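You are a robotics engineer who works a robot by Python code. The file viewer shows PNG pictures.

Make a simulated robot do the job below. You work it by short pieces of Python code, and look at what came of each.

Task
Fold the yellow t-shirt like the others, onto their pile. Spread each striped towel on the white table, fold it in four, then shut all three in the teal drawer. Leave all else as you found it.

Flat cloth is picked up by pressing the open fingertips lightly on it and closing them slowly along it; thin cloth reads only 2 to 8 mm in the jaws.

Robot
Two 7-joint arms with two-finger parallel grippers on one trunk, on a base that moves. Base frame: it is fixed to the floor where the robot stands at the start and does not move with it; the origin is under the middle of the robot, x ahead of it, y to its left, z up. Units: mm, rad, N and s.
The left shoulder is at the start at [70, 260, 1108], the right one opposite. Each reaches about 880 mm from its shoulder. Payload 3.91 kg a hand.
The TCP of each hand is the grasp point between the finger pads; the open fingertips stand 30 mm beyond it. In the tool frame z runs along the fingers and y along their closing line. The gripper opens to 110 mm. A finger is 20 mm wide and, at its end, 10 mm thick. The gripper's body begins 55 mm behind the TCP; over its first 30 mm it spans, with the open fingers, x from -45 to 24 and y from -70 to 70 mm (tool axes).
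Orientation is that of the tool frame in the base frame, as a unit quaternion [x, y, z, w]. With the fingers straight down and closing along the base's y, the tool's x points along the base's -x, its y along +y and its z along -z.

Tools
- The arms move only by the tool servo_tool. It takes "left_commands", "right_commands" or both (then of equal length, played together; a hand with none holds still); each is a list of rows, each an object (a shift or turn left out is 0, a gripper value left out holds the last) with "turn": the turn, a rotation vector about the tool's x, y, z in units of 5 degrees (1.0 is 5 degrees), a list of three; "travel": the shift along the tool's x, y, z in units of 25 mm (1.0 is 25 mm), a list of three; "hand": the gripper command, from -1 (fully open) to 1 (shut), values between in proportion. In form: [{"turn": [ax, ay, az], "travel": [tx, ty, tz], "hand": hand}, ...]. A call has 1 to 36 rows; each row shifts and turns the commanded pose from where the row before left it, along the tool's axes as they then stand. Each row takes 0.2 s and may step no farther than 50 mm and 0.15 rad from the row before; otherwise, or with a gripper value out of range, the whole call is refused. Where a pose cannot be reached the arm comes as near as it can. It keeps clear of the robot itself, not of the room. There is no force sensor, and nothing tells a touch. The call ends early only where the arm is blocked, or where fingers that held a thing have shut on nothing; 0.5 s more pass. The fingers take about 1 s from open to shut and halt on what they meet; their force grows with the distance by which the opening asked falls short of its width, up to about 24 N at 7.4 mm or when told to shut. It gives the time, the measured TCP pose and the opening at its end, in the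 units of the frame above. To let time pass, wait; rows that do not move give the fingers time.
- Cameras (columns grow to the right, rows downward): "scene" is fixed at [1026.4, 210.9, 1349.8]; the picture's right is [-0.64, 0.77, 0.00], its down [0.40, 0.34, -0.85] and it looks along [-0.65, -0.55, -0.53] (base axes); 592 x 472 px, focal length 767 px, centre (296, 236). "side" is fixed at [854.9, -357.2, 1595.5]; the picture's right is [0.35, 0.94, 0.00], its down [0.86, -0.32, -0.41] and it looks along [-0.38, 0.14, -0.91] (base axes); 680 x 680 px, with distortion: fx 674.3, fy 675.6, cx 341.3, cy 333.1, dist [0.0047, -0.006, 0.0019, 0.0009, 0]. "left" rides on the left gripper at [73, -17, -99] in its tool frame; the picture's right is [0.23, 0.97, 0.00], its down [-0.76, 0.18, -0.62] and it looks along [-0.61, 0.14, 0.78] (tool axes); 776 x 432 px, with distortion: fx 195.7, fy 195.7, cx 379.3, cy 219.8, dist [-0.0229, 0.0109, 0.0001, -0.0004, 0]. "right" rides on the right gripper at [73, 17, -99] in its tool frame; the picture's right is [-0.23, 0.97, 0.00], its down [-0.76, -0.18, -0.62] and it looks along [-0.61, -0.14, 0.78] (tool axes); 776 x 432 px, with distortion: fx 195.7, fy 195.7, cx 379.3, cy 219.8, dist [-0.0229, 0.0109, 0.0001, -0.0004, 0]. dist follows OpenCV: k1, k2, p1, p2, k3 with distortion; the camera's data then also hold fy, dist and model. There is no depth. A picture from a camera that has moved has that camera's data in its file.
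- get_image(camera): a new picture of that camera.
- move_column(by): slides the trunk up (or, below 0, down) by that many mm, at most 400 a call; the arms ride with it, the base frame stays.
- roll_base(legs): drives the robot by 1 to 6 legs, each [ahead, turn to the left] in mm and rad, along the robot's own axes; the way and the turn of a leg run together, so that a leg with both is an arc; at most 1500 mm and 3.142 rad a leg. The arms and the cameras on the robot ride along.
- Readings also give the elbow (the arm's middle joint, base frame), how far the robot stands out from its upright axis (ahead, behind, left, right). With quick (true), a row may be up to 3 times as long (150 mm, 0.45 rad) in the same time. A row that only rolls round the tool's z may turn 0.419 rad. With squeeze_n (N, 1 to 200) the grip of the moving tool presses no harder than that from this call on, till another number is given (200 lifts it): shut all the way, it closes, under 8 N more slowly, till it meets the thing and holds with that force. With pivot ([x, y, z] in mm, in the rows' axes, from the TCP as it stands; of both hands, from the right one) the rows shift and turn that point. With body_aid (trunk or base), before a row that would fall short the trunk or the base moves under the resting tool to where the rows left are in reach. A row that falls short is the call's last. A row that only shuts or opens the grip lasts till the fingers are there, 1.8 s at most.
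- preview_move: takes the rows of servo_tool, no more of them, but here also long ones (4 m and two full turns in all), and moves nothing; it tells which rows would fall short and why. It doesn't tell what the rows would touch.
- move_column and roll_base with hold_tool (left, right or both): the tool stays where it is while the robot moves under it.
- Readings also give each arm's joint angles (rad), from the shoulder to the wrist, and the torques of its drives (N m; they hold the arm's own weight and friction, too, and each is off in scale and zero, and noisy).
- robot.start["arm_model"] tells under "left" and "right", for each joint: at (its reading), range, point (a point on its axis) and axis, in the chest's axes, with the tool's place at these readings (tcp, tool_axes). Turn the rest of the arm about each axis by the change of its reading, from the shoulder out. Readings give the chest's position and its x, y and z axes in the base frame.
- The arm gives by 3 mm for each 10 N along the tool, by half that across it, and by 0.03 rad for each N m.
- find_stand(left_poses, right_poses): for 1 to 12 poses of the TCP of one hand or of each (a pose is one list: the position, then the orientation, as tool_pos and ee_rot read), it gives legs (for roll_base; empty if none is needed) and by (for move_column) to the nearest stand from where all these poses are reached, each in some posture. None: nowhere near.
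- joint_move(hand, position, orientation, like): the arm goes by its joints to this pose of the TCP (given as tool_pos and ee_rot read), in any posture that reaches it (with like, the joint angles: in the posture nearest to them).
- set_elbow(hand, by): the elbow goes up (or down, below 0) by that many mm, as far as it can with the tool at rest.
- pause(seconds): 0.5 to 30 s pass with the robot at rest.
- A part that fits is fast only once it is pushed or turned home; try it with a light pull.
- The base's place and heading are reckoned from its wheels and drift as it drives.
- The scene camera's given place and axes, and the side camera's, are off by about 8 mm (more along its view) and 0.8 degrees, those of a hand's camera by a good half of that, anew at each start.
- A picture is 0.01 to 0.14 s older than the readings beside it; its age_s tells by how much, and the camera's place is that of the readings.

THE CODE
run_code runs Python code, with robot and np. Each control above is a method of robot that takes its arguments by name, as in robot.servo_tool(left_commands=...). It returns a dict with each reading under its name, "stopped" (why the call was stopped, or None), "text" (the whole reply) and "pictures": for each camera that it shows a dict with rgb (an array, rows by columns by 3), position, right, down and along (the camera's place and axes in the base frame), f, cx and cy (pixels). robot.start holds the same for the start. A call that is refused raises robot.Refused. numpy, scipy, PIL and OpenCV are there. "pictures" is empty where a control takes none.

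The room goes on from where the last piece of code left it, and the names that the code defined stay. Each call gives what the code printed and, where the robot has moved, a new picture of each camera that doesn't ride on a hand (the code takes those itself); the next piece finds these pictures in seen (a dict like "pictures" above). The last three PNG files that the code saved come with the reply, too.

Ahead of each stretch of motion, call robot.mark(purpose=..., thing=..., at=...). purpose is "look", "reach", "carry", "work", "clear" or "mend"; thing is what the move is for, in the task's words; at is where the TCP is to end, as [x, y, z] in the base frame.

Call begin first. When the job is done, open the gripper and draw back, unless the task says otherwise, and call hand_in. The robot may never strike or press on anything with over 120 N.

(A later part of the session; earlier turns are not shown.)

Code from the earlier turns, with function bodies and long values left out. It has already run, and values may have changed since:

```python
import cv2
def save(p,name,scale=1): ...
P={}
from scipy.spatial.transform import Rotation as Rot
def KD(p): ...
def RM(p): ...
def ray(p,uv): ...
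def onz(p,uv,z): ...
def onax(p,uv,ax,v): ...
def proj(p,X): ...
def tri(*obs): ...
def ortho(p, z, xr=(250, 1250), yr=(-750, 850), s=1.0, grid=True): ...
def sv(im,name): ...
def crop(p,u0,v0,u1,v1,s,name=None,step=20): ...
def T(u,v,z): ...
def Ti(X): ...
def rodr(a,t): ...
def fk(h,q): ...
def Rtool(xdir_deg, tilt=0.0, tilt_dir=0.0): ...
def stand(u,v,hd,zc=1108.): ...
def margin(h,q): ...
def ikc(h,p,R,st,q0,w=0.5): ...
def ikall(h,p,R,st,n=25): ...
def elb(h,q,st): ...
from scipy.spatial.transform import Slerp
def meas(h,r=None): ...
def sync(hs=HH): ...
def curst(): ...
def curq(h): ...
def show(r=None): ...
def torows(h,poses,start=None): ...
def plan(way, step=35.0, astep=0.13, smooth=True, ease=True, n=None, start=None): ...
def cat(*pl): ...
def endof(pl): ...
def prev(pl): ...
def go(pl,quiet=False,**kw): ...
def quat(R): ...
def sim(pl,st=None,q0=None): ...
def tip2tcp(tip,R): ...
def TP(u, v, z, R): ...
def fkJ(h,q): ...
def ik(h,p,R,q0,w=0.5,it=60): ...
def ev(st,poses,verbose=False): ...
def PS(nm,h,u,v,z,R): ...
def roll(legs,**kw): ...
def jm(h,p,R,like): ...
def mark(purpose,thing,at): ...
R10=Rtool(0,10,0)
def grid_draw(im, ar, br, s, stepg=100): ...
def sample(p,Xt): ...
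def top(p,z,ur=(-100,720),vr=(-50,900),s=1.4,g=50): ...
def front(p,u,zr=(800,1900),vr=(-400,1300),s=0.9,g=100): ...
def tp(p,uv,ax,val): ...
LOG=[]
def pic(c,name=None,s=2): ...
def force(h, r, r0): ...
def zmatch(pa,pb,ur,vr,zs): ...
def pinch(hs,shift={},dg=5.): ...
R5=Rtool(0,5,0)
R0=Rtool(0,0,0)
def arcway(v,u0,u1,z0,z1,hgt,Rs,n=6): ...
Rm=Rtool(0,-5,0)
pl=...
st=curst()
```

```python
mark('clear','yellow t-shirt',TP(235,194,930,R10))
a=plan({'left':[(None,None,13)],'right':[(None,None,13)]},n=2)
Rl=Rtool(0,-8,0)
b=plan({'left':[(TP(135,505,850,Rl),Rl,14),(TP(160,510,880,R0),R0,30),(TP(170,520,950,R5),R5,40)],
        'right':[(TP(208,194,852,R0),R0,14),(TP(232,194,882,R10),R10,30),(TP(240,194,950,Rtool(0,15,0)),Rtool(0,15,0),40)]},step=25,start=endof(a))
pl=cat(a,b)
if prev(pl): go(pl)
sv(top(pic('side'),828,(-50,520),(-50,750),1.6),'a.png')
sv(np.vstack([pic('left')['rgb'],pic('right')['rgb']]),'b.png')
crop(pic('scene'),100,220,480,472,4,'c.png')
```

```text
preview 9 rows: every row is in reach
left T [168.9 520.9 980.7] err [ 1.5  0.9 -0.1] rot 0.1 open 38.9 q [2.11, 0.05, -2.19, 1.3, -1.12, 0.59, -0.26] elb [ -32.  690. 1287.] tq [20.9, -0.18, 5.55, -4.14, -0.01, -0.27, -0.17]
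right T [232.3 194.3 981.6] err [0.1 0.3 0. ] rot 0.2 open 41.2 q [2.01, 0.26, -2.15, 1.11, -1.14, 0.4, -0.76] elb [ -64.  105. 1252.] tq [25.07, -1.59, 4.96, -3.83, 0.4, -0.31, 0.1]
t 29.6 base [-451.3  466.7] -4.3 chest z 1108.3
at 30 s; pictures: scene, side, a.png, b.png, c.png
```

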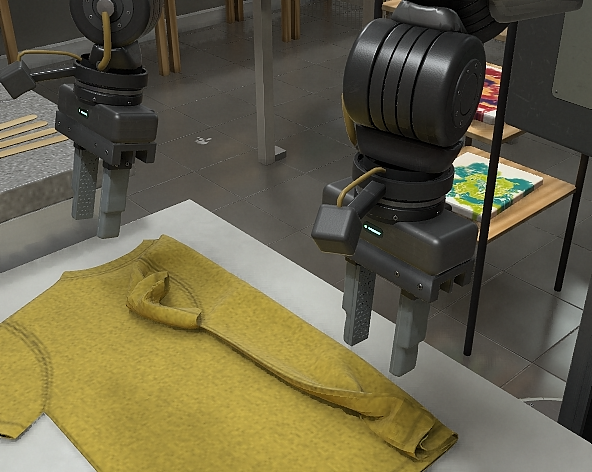

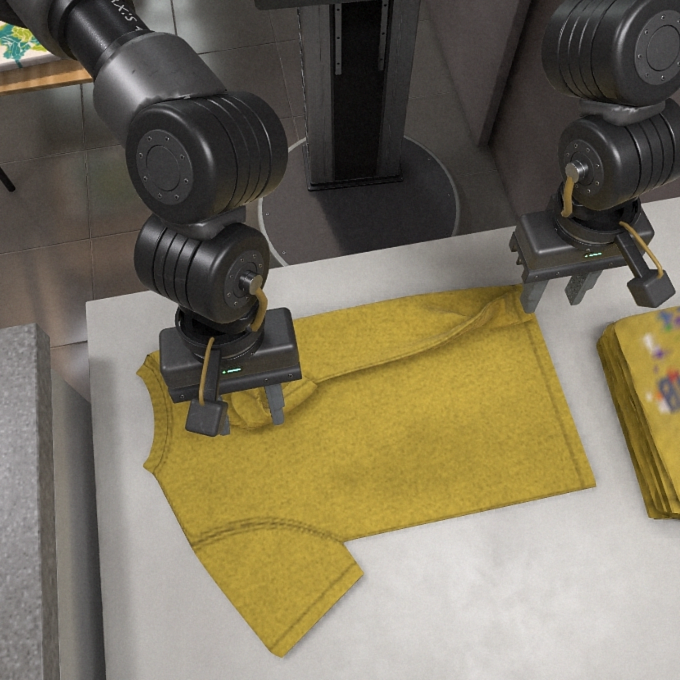

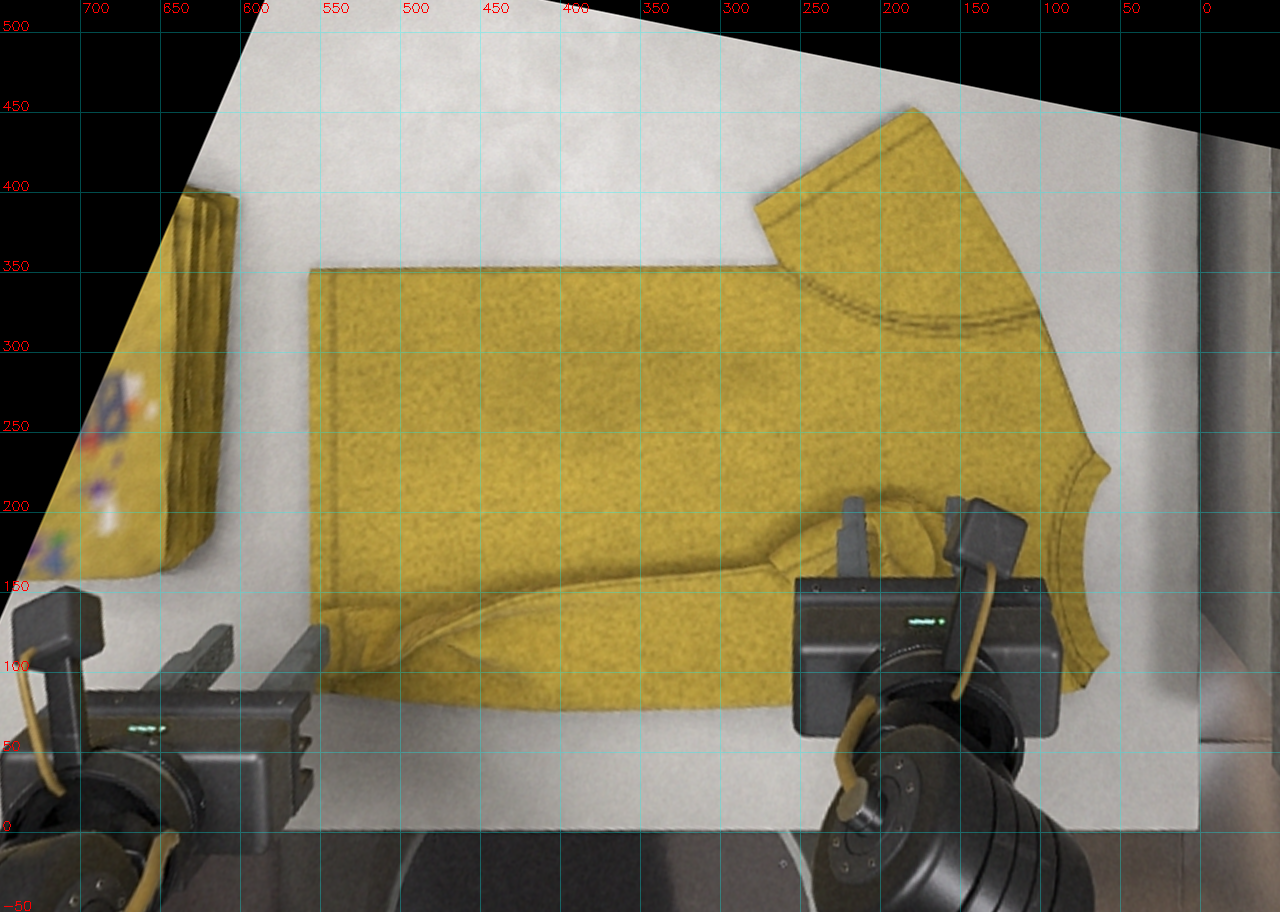

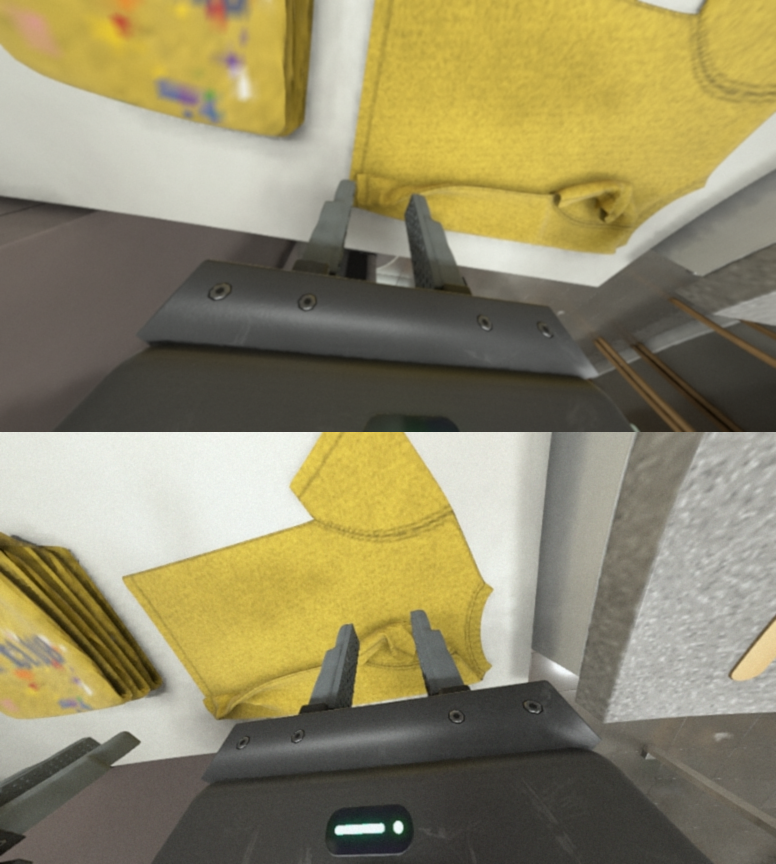

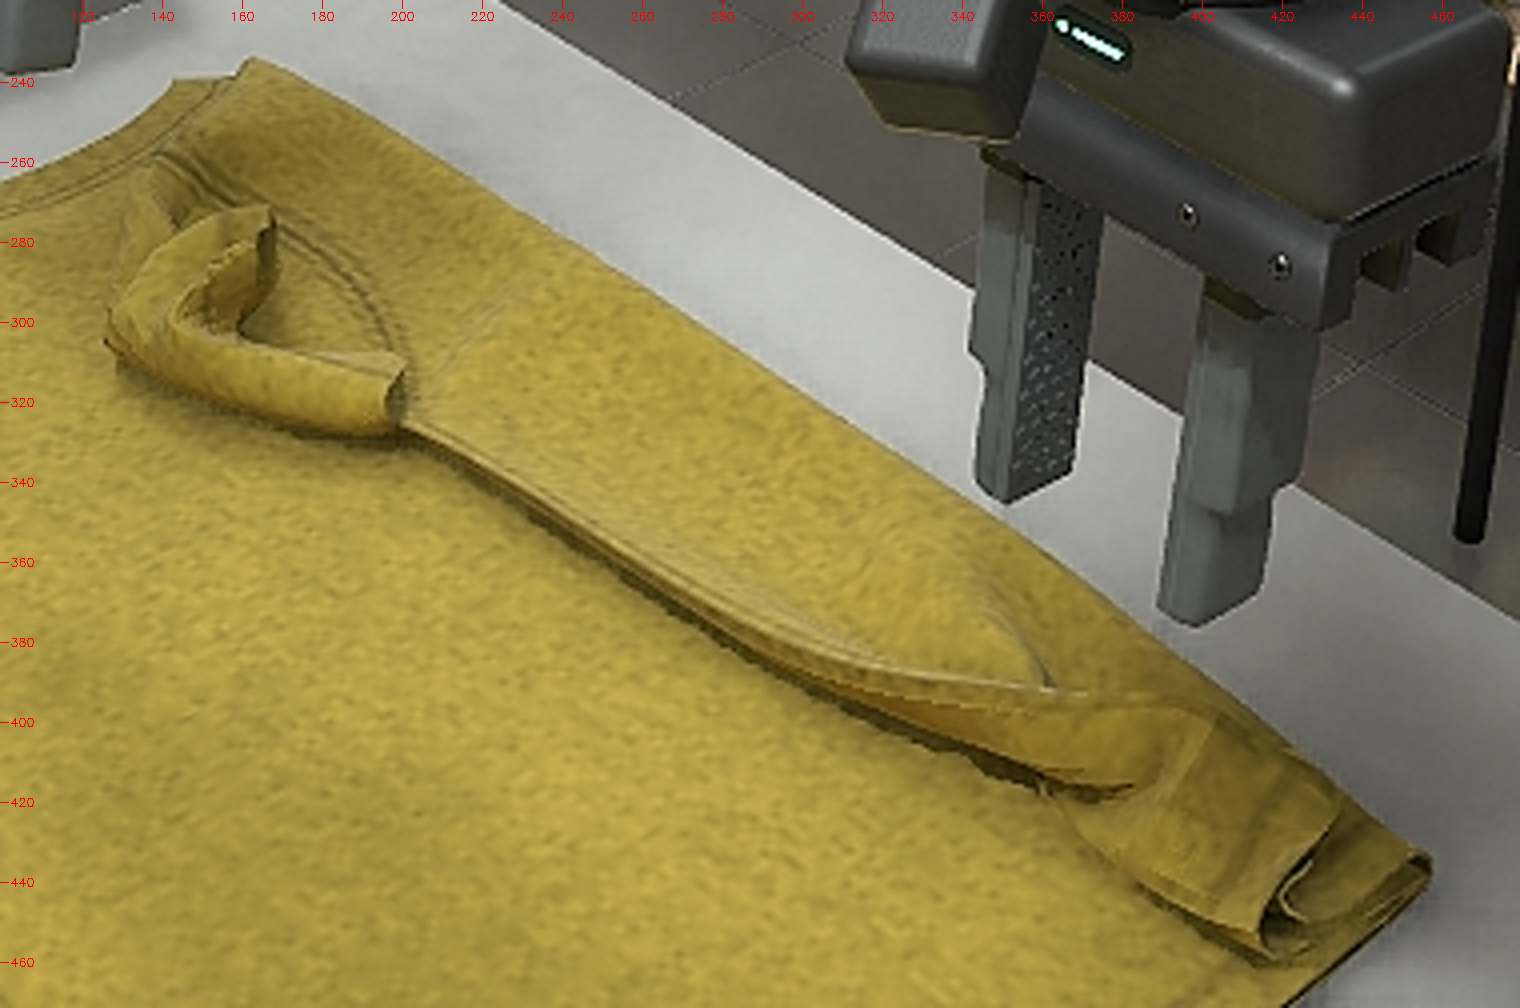

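```python
R25=Rtool(0,25,0)
mark('work','yellow t-shirt',TP(280,208,834,R25))
a=plan({'left':[(TP(95,520,865,R25),R25,38),(TP(84,520,833,R25),R25,38)],'right':[(TP(140,208,868,R25),R25,48),(TP(128,208,833,R25),R25,48)]},step=35)
b=plan({'left':[(TP(135,520,831,R25),R25,38),(TP(185,520,829,R25),R25,38),(TP(225,520,860,R25),R25,38),(TP(235,520,930,R25),R25,38)],
        'right':[(TP(200,208,831,R25),R25,48),(TP(270,208,830,R25),R25,48),(TP(295,208,860,R25),R25,48),(TP(300,208,930,R25),R25,48)]},step=22,start=endof(a))
pl=cat(a,b)
if prev(pl): go(pl)
sv(top(pic('side'),828,(-50,520),(-50,750),1.6),'a.png')
sv(np.vstack([pic('left')['rgb'],pic('right')['rgb']]),'b.png')
crop(pic('scene'),60,220,480,472,3.6,'c.png')
```

```text
preview 19 rows: every row is in reach
left T [223.1 520.6 961.1] err [ 0.8  0.6 -0.3] rot 0.2 open 37.7 q [2.03, 0.1, -2.11, 1.39, -1.07, 0.11, -0.2] elb [ -19.  710. 1262.] tq [21.7, -0.61, 6.25, -3.94, 0.16, -0.62, -0.07]
right T [287.6 208.2 961. ] err [ 0.3  0.2 -0.4] rot 0.3 open 48.1 q [1.92, 0.21, -2.14, 0.98, -1.0, 0.27, -0.76] elb [ -49.  124. 1222.] tq [26.67, -0.84, 4.66, -3.83, 0.67, -0.62, 0.14]
t 33.9 base [-451.3  466.7] -4.3 chest z 1107.5
at 34 s; pictures: scene, side, a.png, b.png, c.png
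```

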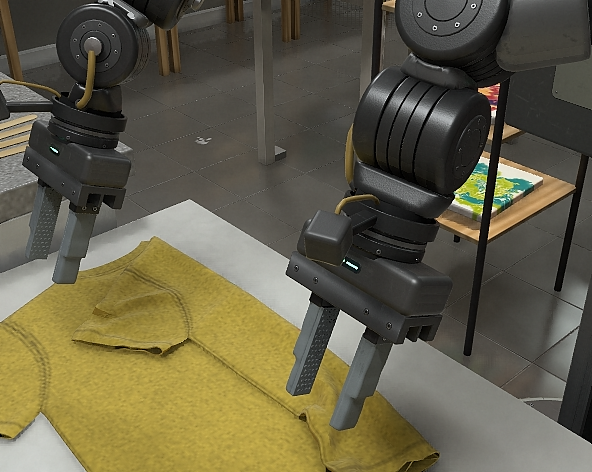

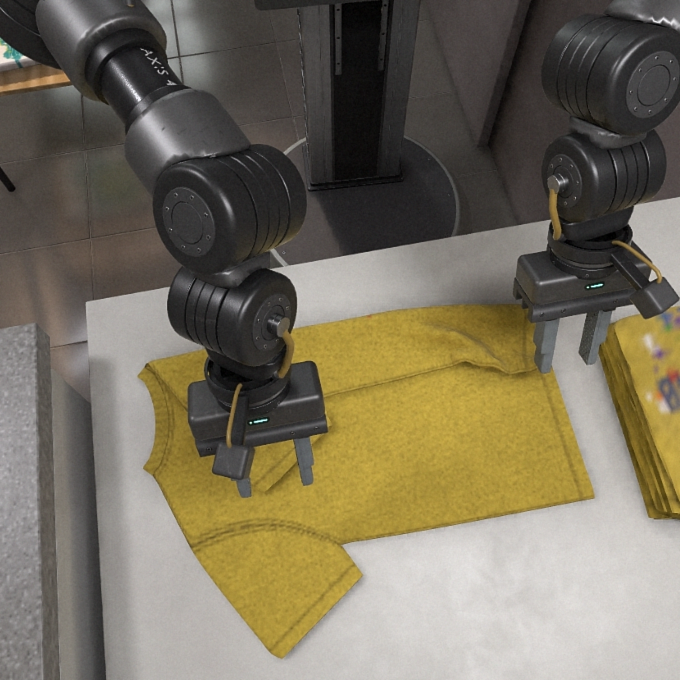

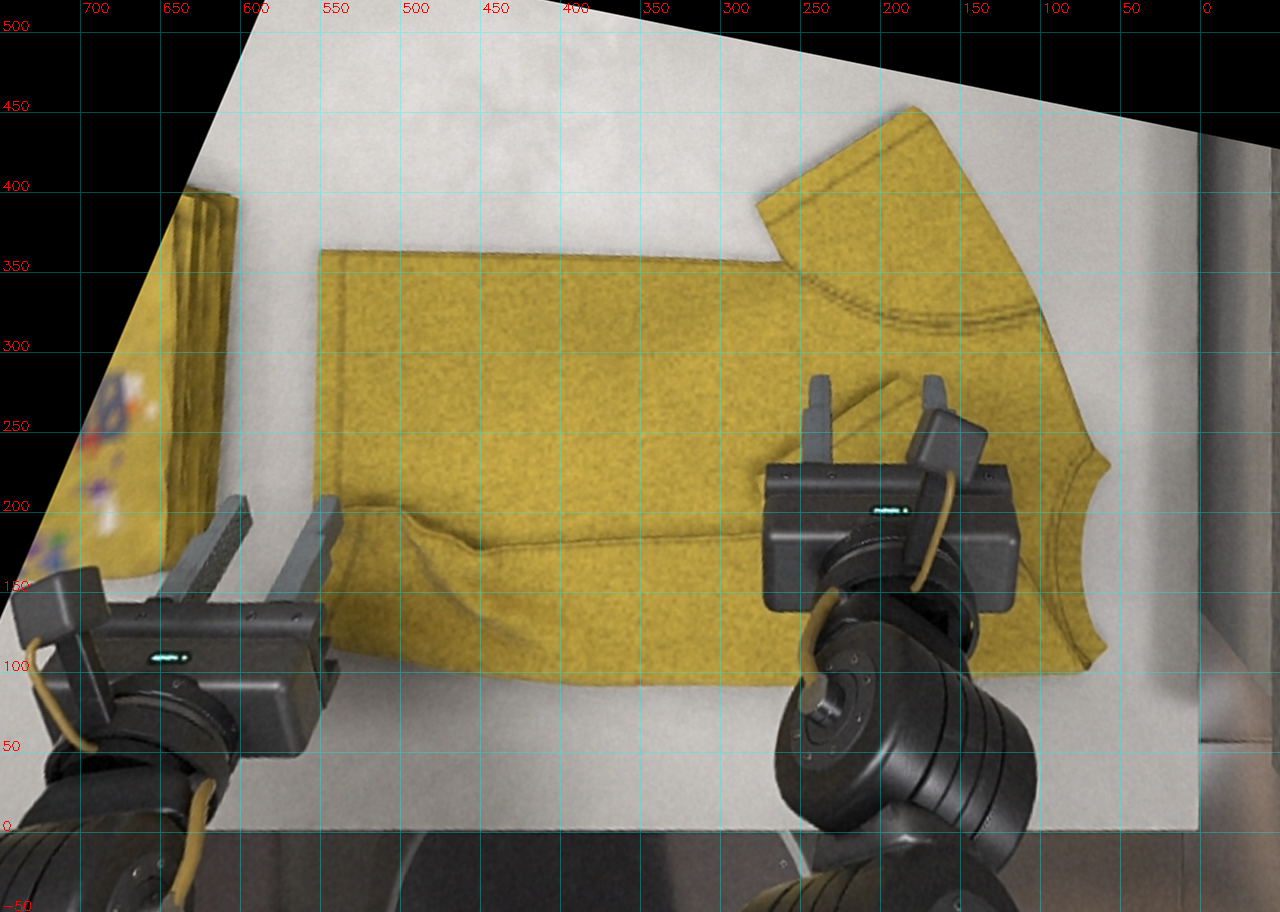

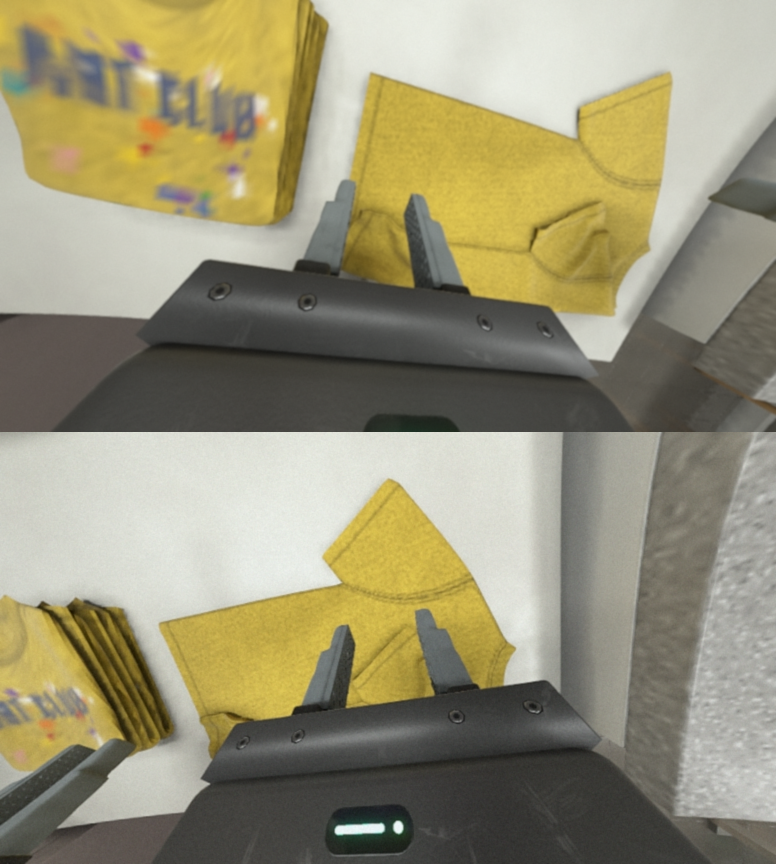

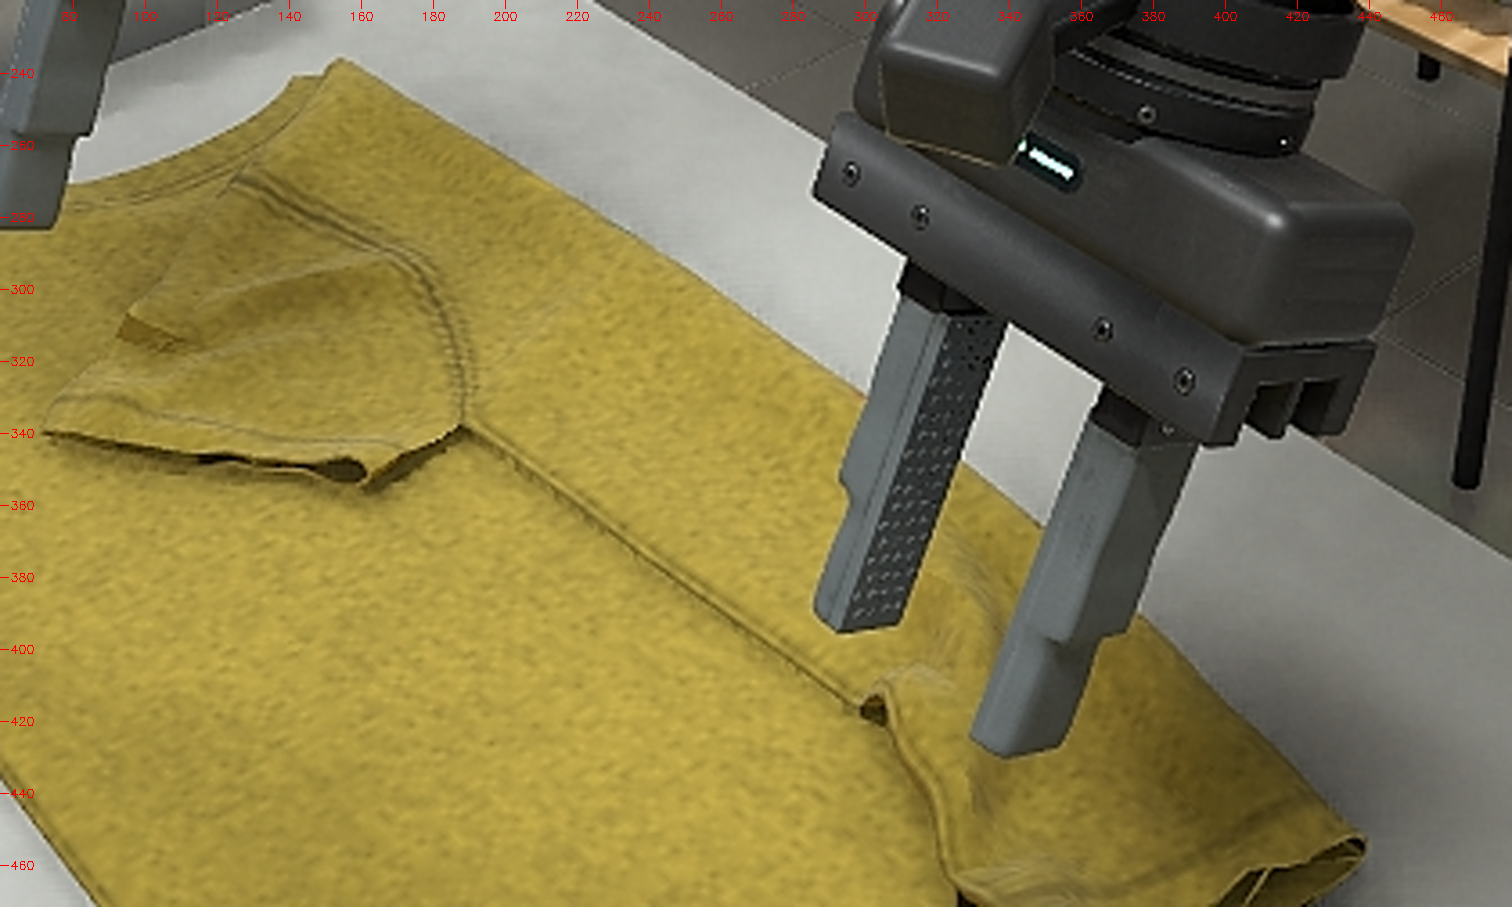

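```python
R15=Rtool(0,15,0)
mark('mend','yellow t-shirt',TP(100,165,826,R15))
a=plan({'left':[(TP(168,512,858,R15),R15,50),(TP(158,512,826,R15),R15,50)],'right':[(TP(155,168,858,R15),R15,90),(TP(143,168,826,R15),R15,90)]},step=35)
b=plan({'left':[(TP(118,512,826,R15),R15,50)],'right':[(TP(111,168,826,R15),R15,90)]},step=10,start=endof(a))
pl=cat(a,b)
if prev(pl): go(pl)
sv(top(pic('side'),828,(-50,520),(-50,750),1.6),'a.png')
sv(np.vstack([pic('left')['rgb'],pic('right')['rgb']]),'b.png')
crop(pic('scene'),60,220,480,472,3.6,'c.png')
```

```text
preview 12 rows: every row is in reach
left T [110.8 512.7 857.6] err [0.5 0.7 0. ] rot 0.2 open 49.9 q [1.9, 0.13, -2.08, 1.72, -1.09, -0.0, 0.07] elb [  -2.  719. 1217.] tq [20.27, -0.49, 6.89, -1.16, -0.16, -0.39, -0.17]
right T [103.2 168.6 857.2] err [-0.   0.6 -0.4] rot 0.3 open 90.2 q [1.9, 0.58, -2.1, 1.82, -1.06, -0.06, -0.44] elb [ -97.   -6. 1199.] tq [21.69, -2.07, 6.87, -1.08, 0.15, -0.36, 0.13]
t 36.7 base [-451.3  466.7] -4.3 chest z 1106.9
at 37 s; pictures: scene, side, a.png, b.png, c.png
```

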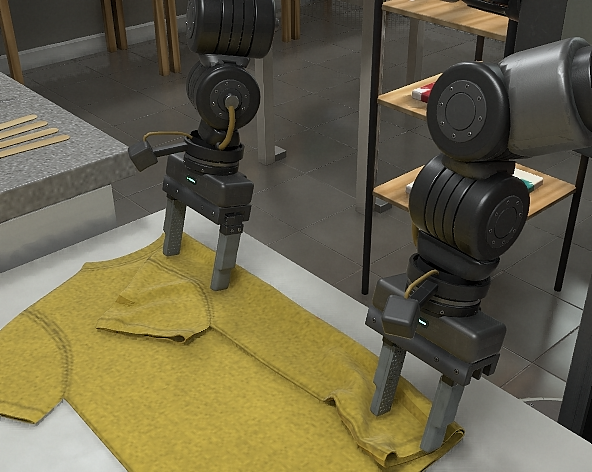

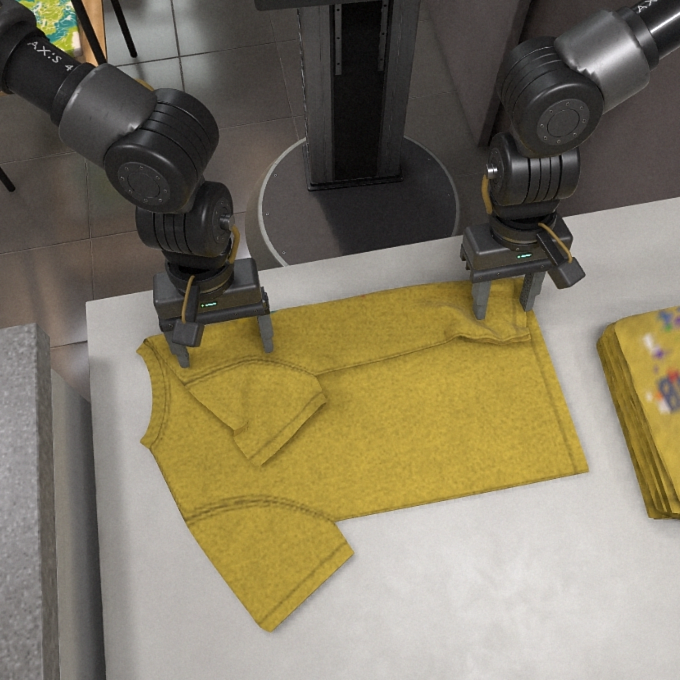

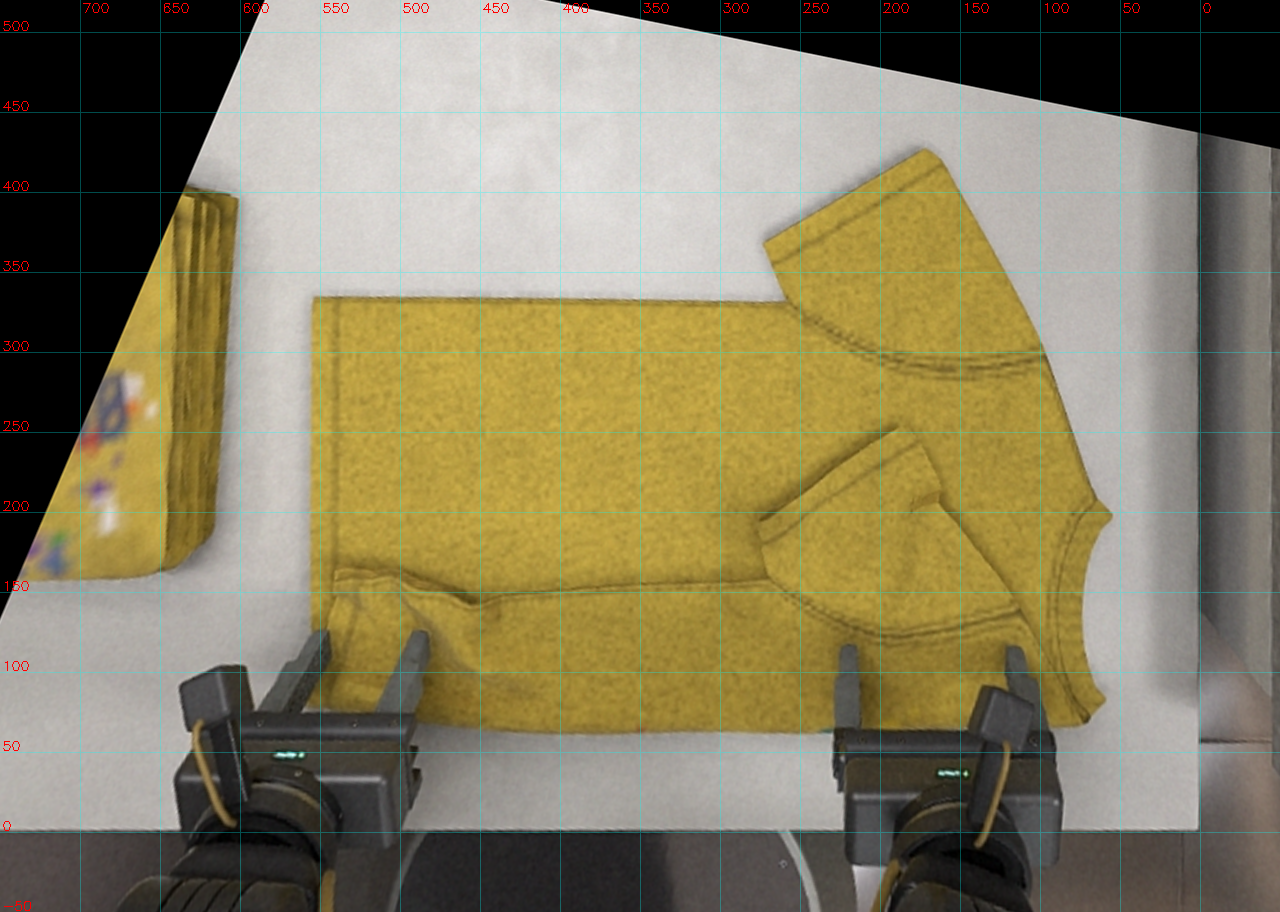

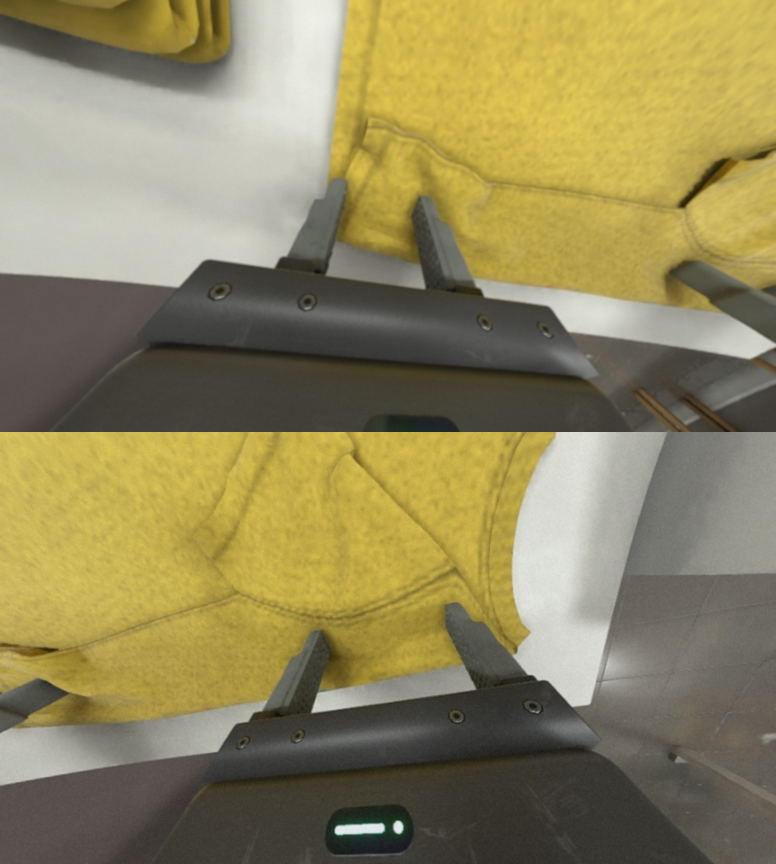

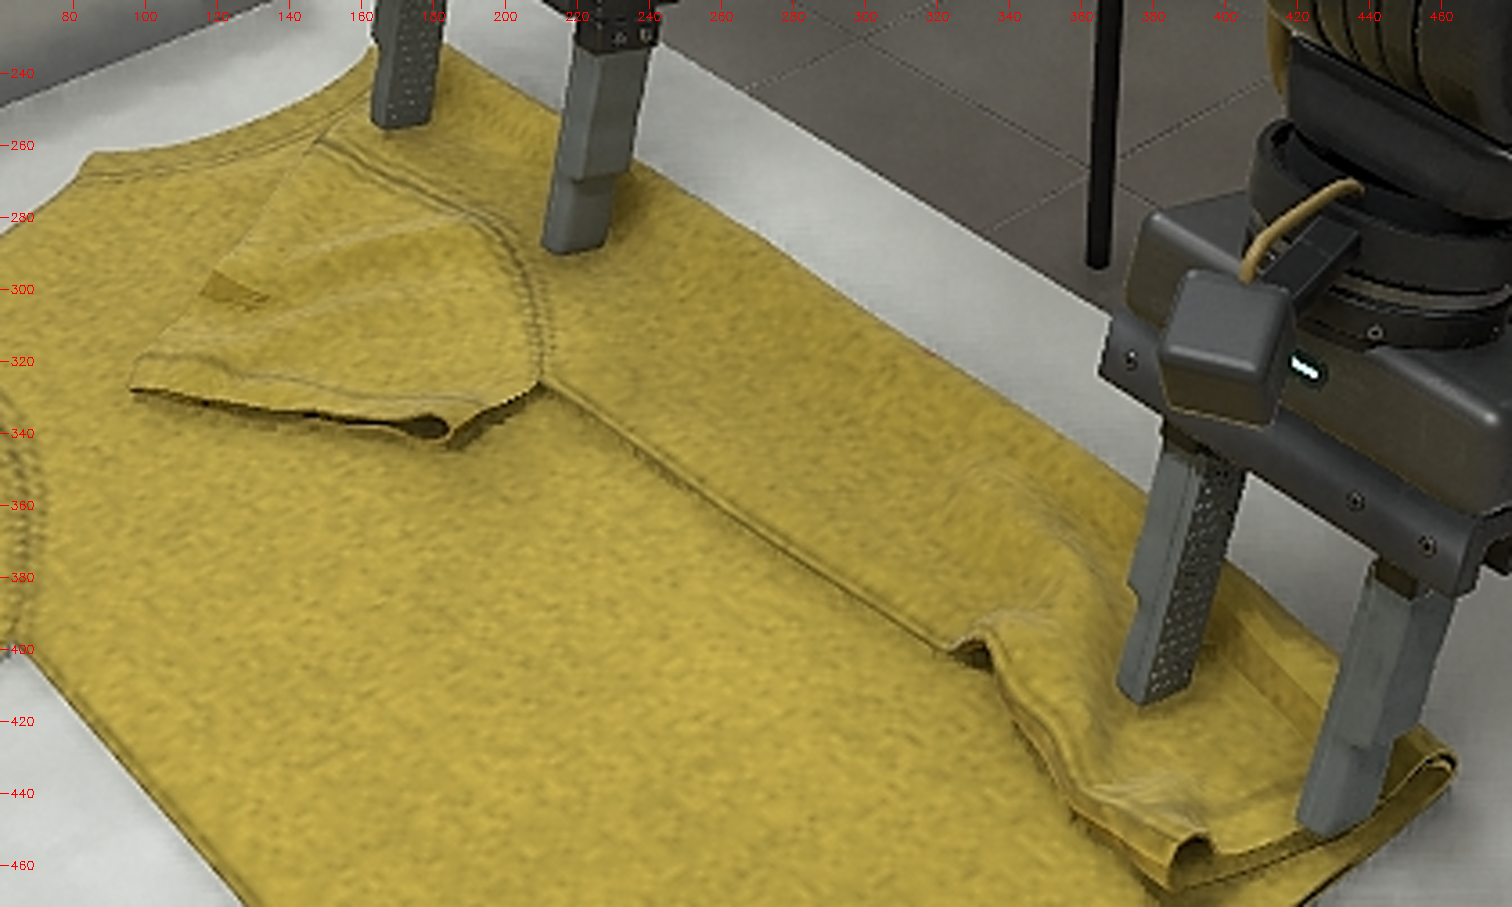

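```python
def camat(h,p,R):
    s=robot.start;p0=np.array(s[h+'_tool_pos']);R0_=Rot.from_quat(s[h+'_ee_rot']).as_matrix()
    c=C00[h];M=R@R0_.T;d=dict(c);d['position']=p+M@(c['position']-p0)
    for k in ('right','down','along'): d[k]=M@c[k]
    return d
base=dict(f=195.7,fy=195.7,cx=379.3,cy=219.8,dist=np.array([-0.0229,0.0109,0.0001,-0.0004,0]))
C00={'left':dict(base,position=np.array([481.8,28.8,1135.6]),right=np.array([-0.2267,0.974,0.0025]),down=np.array([0.7624,0.1759,0.6228]),along=np.array([0.6061,0.143,-0.7824])),
     'right':dict(base,position=np.array([292.7,-433.8,1130.7]),right=np.array([0.2282,0.9736,0.0006]),down=np.array([0.7622,-0.179,0.622]),along=np.array([0.6057,-0.1415,-0.783]))}
Rv1=Rot.from_euler('z',-13.2,degrees=True).as_matrix()@Rot.from_quat(robot.start['right_ee_rot']).as_matrix()
v0=C00['right'];v1=camat('right',T(-120.4,-9.5,1032),Rv1)
def tt(*o):
    X,e=tri(*o);return Ti(X).round(),e
print('check table corner',tt((v0,(335,146)),(v1,(404,191))))
print('tub right front',tt((v0,(403,96)),(v1,(427,104))))
print('tub left front',tt((v0,(606,84)),(v1,(667,34))))
print('handle right bend',tt((v0,(432,103)),(v1,(480,131))))
print('handle left bend',tt((v0,(504,99)),(v1,(552,114))))
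print('handle right foot',tt((v0,(430,125)),(v1,(479,149))))
print('handle left foot',tt((v0,(501,119)),(v1,(551,129))))
print('drawer low right',tt((v0,(365,121)),(v1,(413,154))))
print('drawer low left',tt((v0,(548,107)),(v1,(601,100))))
print('leg foot',tt((v0,(368,100)),(v1,(393,117))))
for z in (100,150,200,250,300,350): print(z,[tp(v1,uv,2,z).round() for uv in [(440,98),(520,76),(620,44)]],[tp(v0,uv,2,z).round() for uv in [(420,92),(560,81)]])
```

```text
check table corner (array([  0.,   2., 807.]), [0.7, 0.7])
tub right front (array([ 24., 191.,  21.]), [3.6, 3.6])
tub left front (array([ 17., 889., 282.]), [0.7, 0.7])
handle right bend (array([-37., 173., 724.]), [1.0, 1.0])
handle left bend (array([-37., 289., 744.]), [2.3, 2.3])
handle right foot (array([  1., 173., 718.]), [1.4, 1.4])
handle left foot (array([ -3., 302., 730.]), [1.4, 1.4])
drawer low right (array([ -1.,  42., 647.]), [1.0, 1.0])
drawer low left (array([ -6., 424., 675.]), [0.4, 0.4])
leg foot (array([31., 17.,  5.]), [0.9, 0.9])
100 [array([ -0., 241., 100.]), array([ 21., 579., 100.]), array([ 35., 932., 100.])] [array([  7., 257., 100.]), array([ 12., 861., 100.])]
150 [array([ -9., 230., 150.]), array([ 11., 551., 150.]), array([ 24., 887., 150.])] [array([  2., 248., 150.]), array([  7., 823., 150.])]
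200 [array([-19., 219., 200.]), array([  0., 524., 200.]), array([ 13., 843., 200.])] [array([ -3., 240., 200.]), array([  2., 785., 200.])]
250 [array([-28., 208., 250.]), array([-10., 496., 250.]), array([  2., 798., 250.])] [array([ -8., 231., 250.]), array([ -4., 747., 250.])]
300 [array([-37., 197., 300.]), array([-20., 469., 300.]), array([ -9., 753., 300.])] [array([-13., 223., 300.]), array([ -9., 710., 300.])]
350 [array([-47., 186., 350.]), array([-31., 442., 350.]), array([-20., 709., 350.])] [array([-18., 214., 350.]), array([-14., 672., 350.])]
at 37 s; pictures: none, as the robot has not moved
```

```python
B=[PS('bL','left',325,540,820,Rtool(90,0,0)),PS('bR','right',403,211,820,Rtool(30,10,30)),PS('eL','left',222,540,840,Rtool(90,30,0)),PS('eR','right',150,205,840,Rtool(-30,30,-30))]
for v in (430,456):
  for hd in (10,5,0,-4): print('B',v,hd,ev(stand(-312,v,hd),B))
C1=[PS('cL','left',90,75,820,Rtool(-90,0,0)),PS('cR','right',232,85,820,Rtool(-90,0,0)),PS('mL','left',90,300,1030,Rtool(-90,0,0)),PS('mR','right',232,310,1030,Rtool(-90,0,0)),PS('eL','left',90,520,850,Rtool(-90,20,-90)),PS('eR','right',232,520,850,Rtool(-90,20,-90))]
for v in (400,430,456):
  for hd in (-35,-30,-25,-5,15,25): print('C',v,hd,ev(stand(-312,v,hd),C1))
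```

```text
B 430 10 [  0.06   0.4    0.39 -17.12]
B 430 5 [0.26 0.4  0.4  0.02]
B 430 0 [0.35 0.39 0.38 0.12]
B 430 -4 [0.36 0.37 0.34 0.19]
B 456 10 [ -1.5    0.4    0.35 -22.9 ]
B 456 5 [ 0.19  0.4   0.39 -2.47]
B 456 0 [0.34 0.39 0.39 0.09]
B 456 -4 [0.36 0.37 0.37 0.16]
C 400 -35 [   0.24   -9.76    0.3  -104.16  -77.57 -275.03]
C 400 -30 [   0.12    0.15    0.38  -72.94  -63.06 -247.41]
C 400 -25 [   0.02    0.32    0.41  -41.03  -47.18 -219.46]
C 400 -5 [-126.86    0.36    0.26    0.36    0.12 -108.67]
C 400 15 [-291.79    0.23  -36.5     0.33    0.47   -5.03]
C 400 25 [-360.34    0.04  -86.17    0.25    0.45    0.22]
C 430 -35 [   0.16   -2.79    0.39  -88.28  -76.36 -252.17]
C 430 -30 [   0.03    0.18    0.41  -55.4   -60.7  -226.45]
C 430 -25 [ -21.84    0.34    0.41  -25.63  -43.61 -199.77]
C 430 -5 [-172.53    0.34    0.18    0.37    0.15  -88.94]
C 430 15 [-325.18    0.2   -67.87    0.3     0.49    0.08]
C 430 25 [-391.92    0.02 -111.79    0.21    0.38    0.24]
C 456 -35 [   0.07   -1.84    0.41  -74.04  -73.01 -235.97]
C 456 -30 [ -14.49    0.2     0.41  -46.15  -56.22 -208.83]
C 456 -25 [ -41.5     0.33    0.41  -15.46  -38.16 -178.13]
C 456 -5 [-200.83    0.33    0.1     0.36    0.18  -72.16]
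C 456 15 [-353.8     0.17  -90.15    0.28    0.51    0.16]
C 456 25 [-419.08  -15.21 -134.45    0.17    0.32    0.24]
at 37 s; pictures: none, as the robot has not moved
```

```python
mark('clear','yellow t-shirt',TP(170,260,950,R15))
Ra=Rtool(45,8,0);Rb=Rtool(20,15,10)
pl=plan({'left':[(TP(118,512,860,R15),R15,50),(TP(150,560,950,Ra),Ra,30)],'right':[(TP(111,168,860,R15),R15,90),(TP(190,270,950,Rb),Rb,32)]},step=40)
if prev(pl): go(pl)
mark('reach','yellow t-shirt',TP(403,211,822,Rb))
roll([[0,np.radians(-24)],[149,np.radians(19)]]);show()
sv(top(pic('side'),828,(-50,520),(-50,750),1.6),'a.png')
a=top(pic('left'),825,(0,480),(0,700),1.1);b=top(pic('right'),825,(0,480),(0,700),1.1)
sv(np.hstack([a,b]),'b.png')
```

```text
preview 8 rows: every row is in reach
left T [146.8 561.2 980.4] err [ 1.   1.2 -0.3] rot 0.2 open 29.2 q [2.08, 0.23, -2.0, 1.52, -1.25, 0.38, 0.55] elb [ -28.  756. 1278.] tq [20.93, -0.78, 6.91, -2.85, 0.01, -0.3, -0.11]
right T [182.5 268.7 981.2] err [ 0.2  0.  -0.3] rot 0.2 open 32.2 q [2.05, 0.26, -2.06, 1.4, -1.12, 0.32, -0.82] elb [ -71.  106. 1268.] tq [24.47, 0.11, 6.23, -3.44, 0.39, -0.45, 0.12]
t 39.3 base [-451.3  466.7] -4.3 chest z 1107.9
left T [292.1 471.7 979.9] err [0. 0. 0.] rot 0.0 open 29.2 q [2.08, 0.23, -2.0, 1.51, -1.26, 0.38, 0.55] elb [ 131.  678. 1278.] tq [20.55, -1.82, 6.88, -3.4, -0.05, -0.25, -0.16]
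right T [305.2 177.5 981. ] err [0. 0. 0.] rot 0.0 open 32.2 q [2.06, 0.26, -2.06, 1.4, -1.13, 0.32, -0.82] elb [  39.   34. 1269.] tq [24.33, -0.66, 5.8, -3.58, 0.28, -0.25, 0.08]
t 42.4 base [-315.3  419.4] -8.4 chest z 1107.8
at 42 s; pictures: scene, side, a.png, b.png
```

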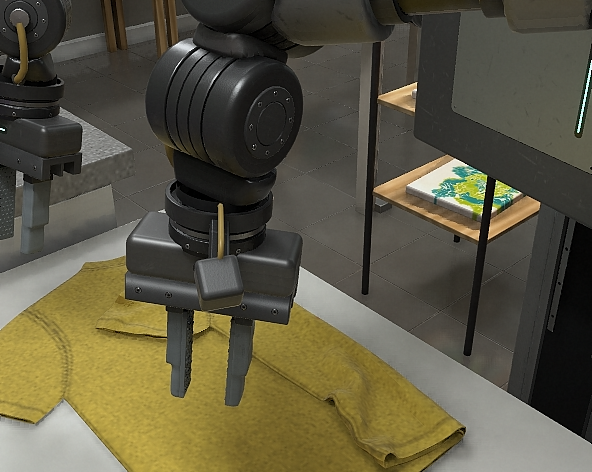

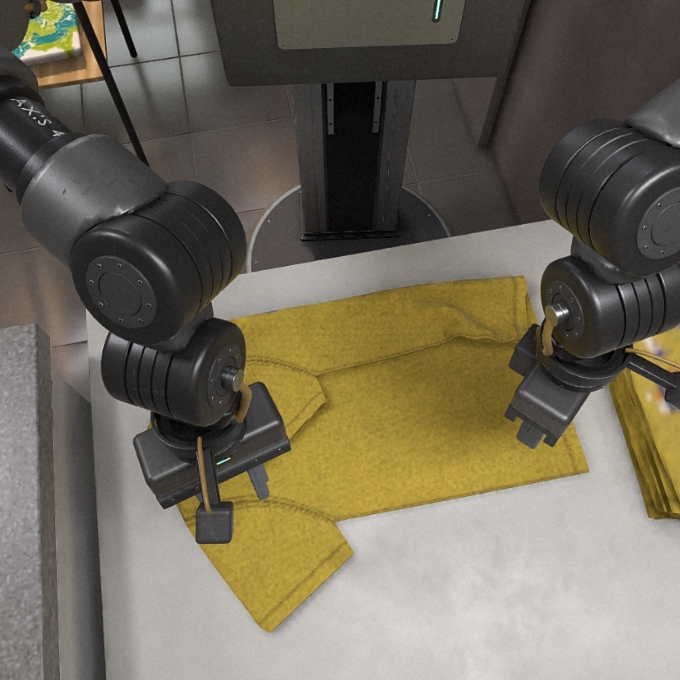

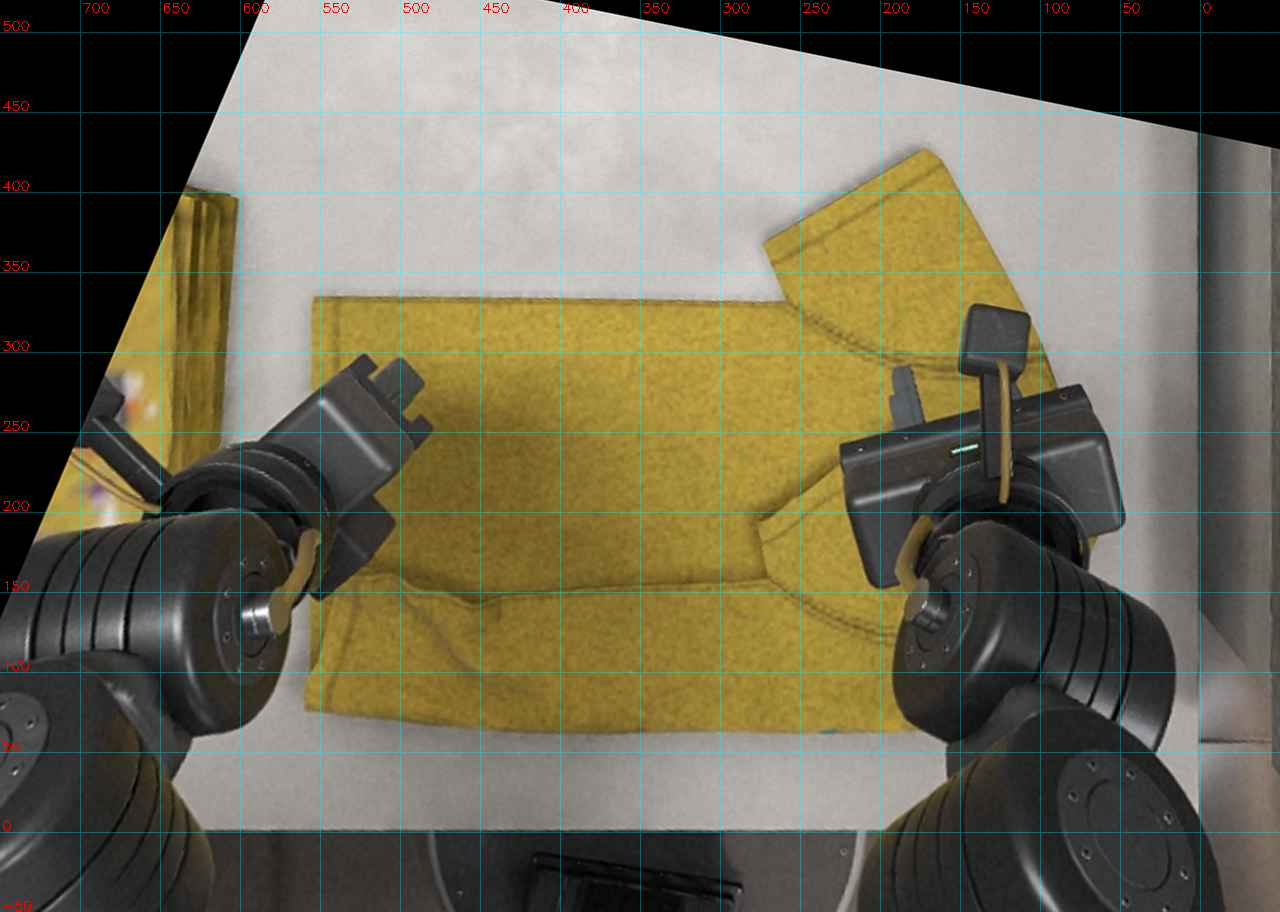

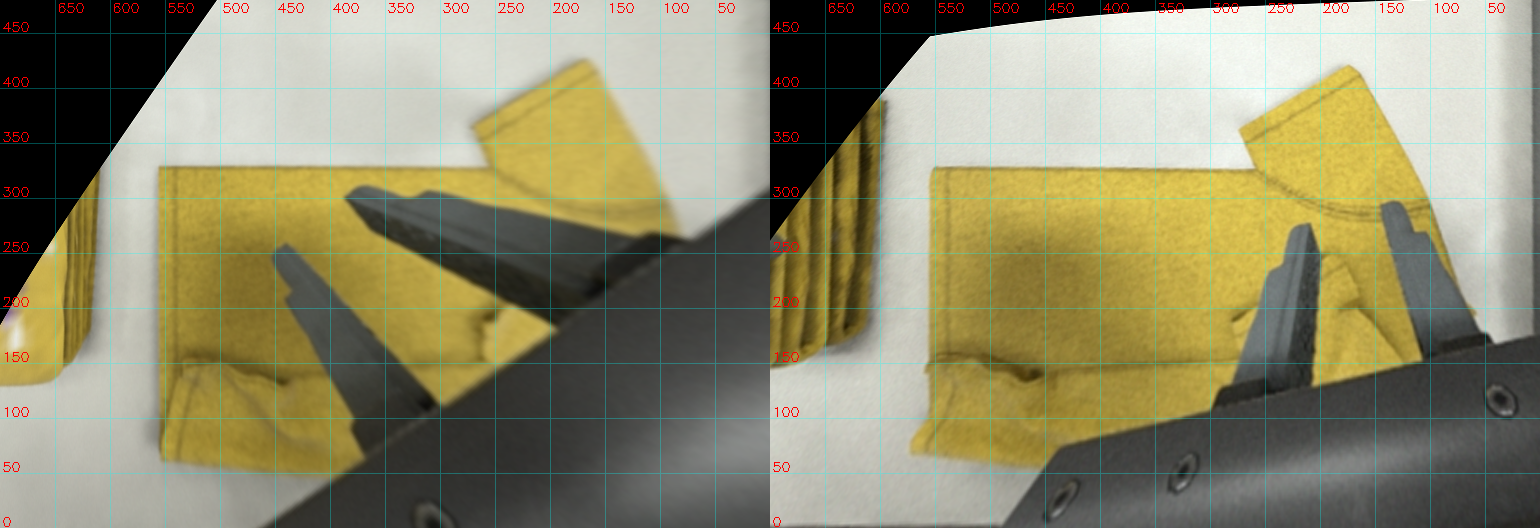

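```python
def fingerpts(h,r,g=None):
    p,R=meas(h,r);g=r[h+'_opening'] if g is None else g;out=[]
    for s in (-1,1):
        out.append([p+R@np.array([x,s*(g/2+y),z]) for (x,y,z) in [(10,0,0),(10,0,30),(-10,0,30),(-10,0,0),(-10,0,30),(10,0,30),(10,10,30),(10,10,10)]])
    return np.array(out)
def overlay(p,h,box,s):
    u0,v0_,u1,v1_=box;im=crop(p,*box,s)
    for f in fingerpts(h,p['r']):
        uv=(proj(p,f)-[u0,v0_]+0.5)*s
        cv2.polylines(im,[np.round(uv).astype(np.int32)],False,(255,0,0),1)
    return im
L90=[p for p in LOG if p['cam']=='right' and p['r']['right_opening']>80][-1]
L50=[p for p in LOG if p['cam']=='left' and p['r']['left_opening']>45][-1]
sv(np.vstack([overlay(L50,'left',(290,160,490,240),7),overlay(L90,'right',(290,155,490,235),7)]),'a.png')
sv(np.vstack([overlay(P['left'],'left',(290,160,490,240),7),overlay(P['right'],'right',(290,155,490,235),7)]),'b.png')
```

```text
at 42 s; pictures: a.png, b.png
```

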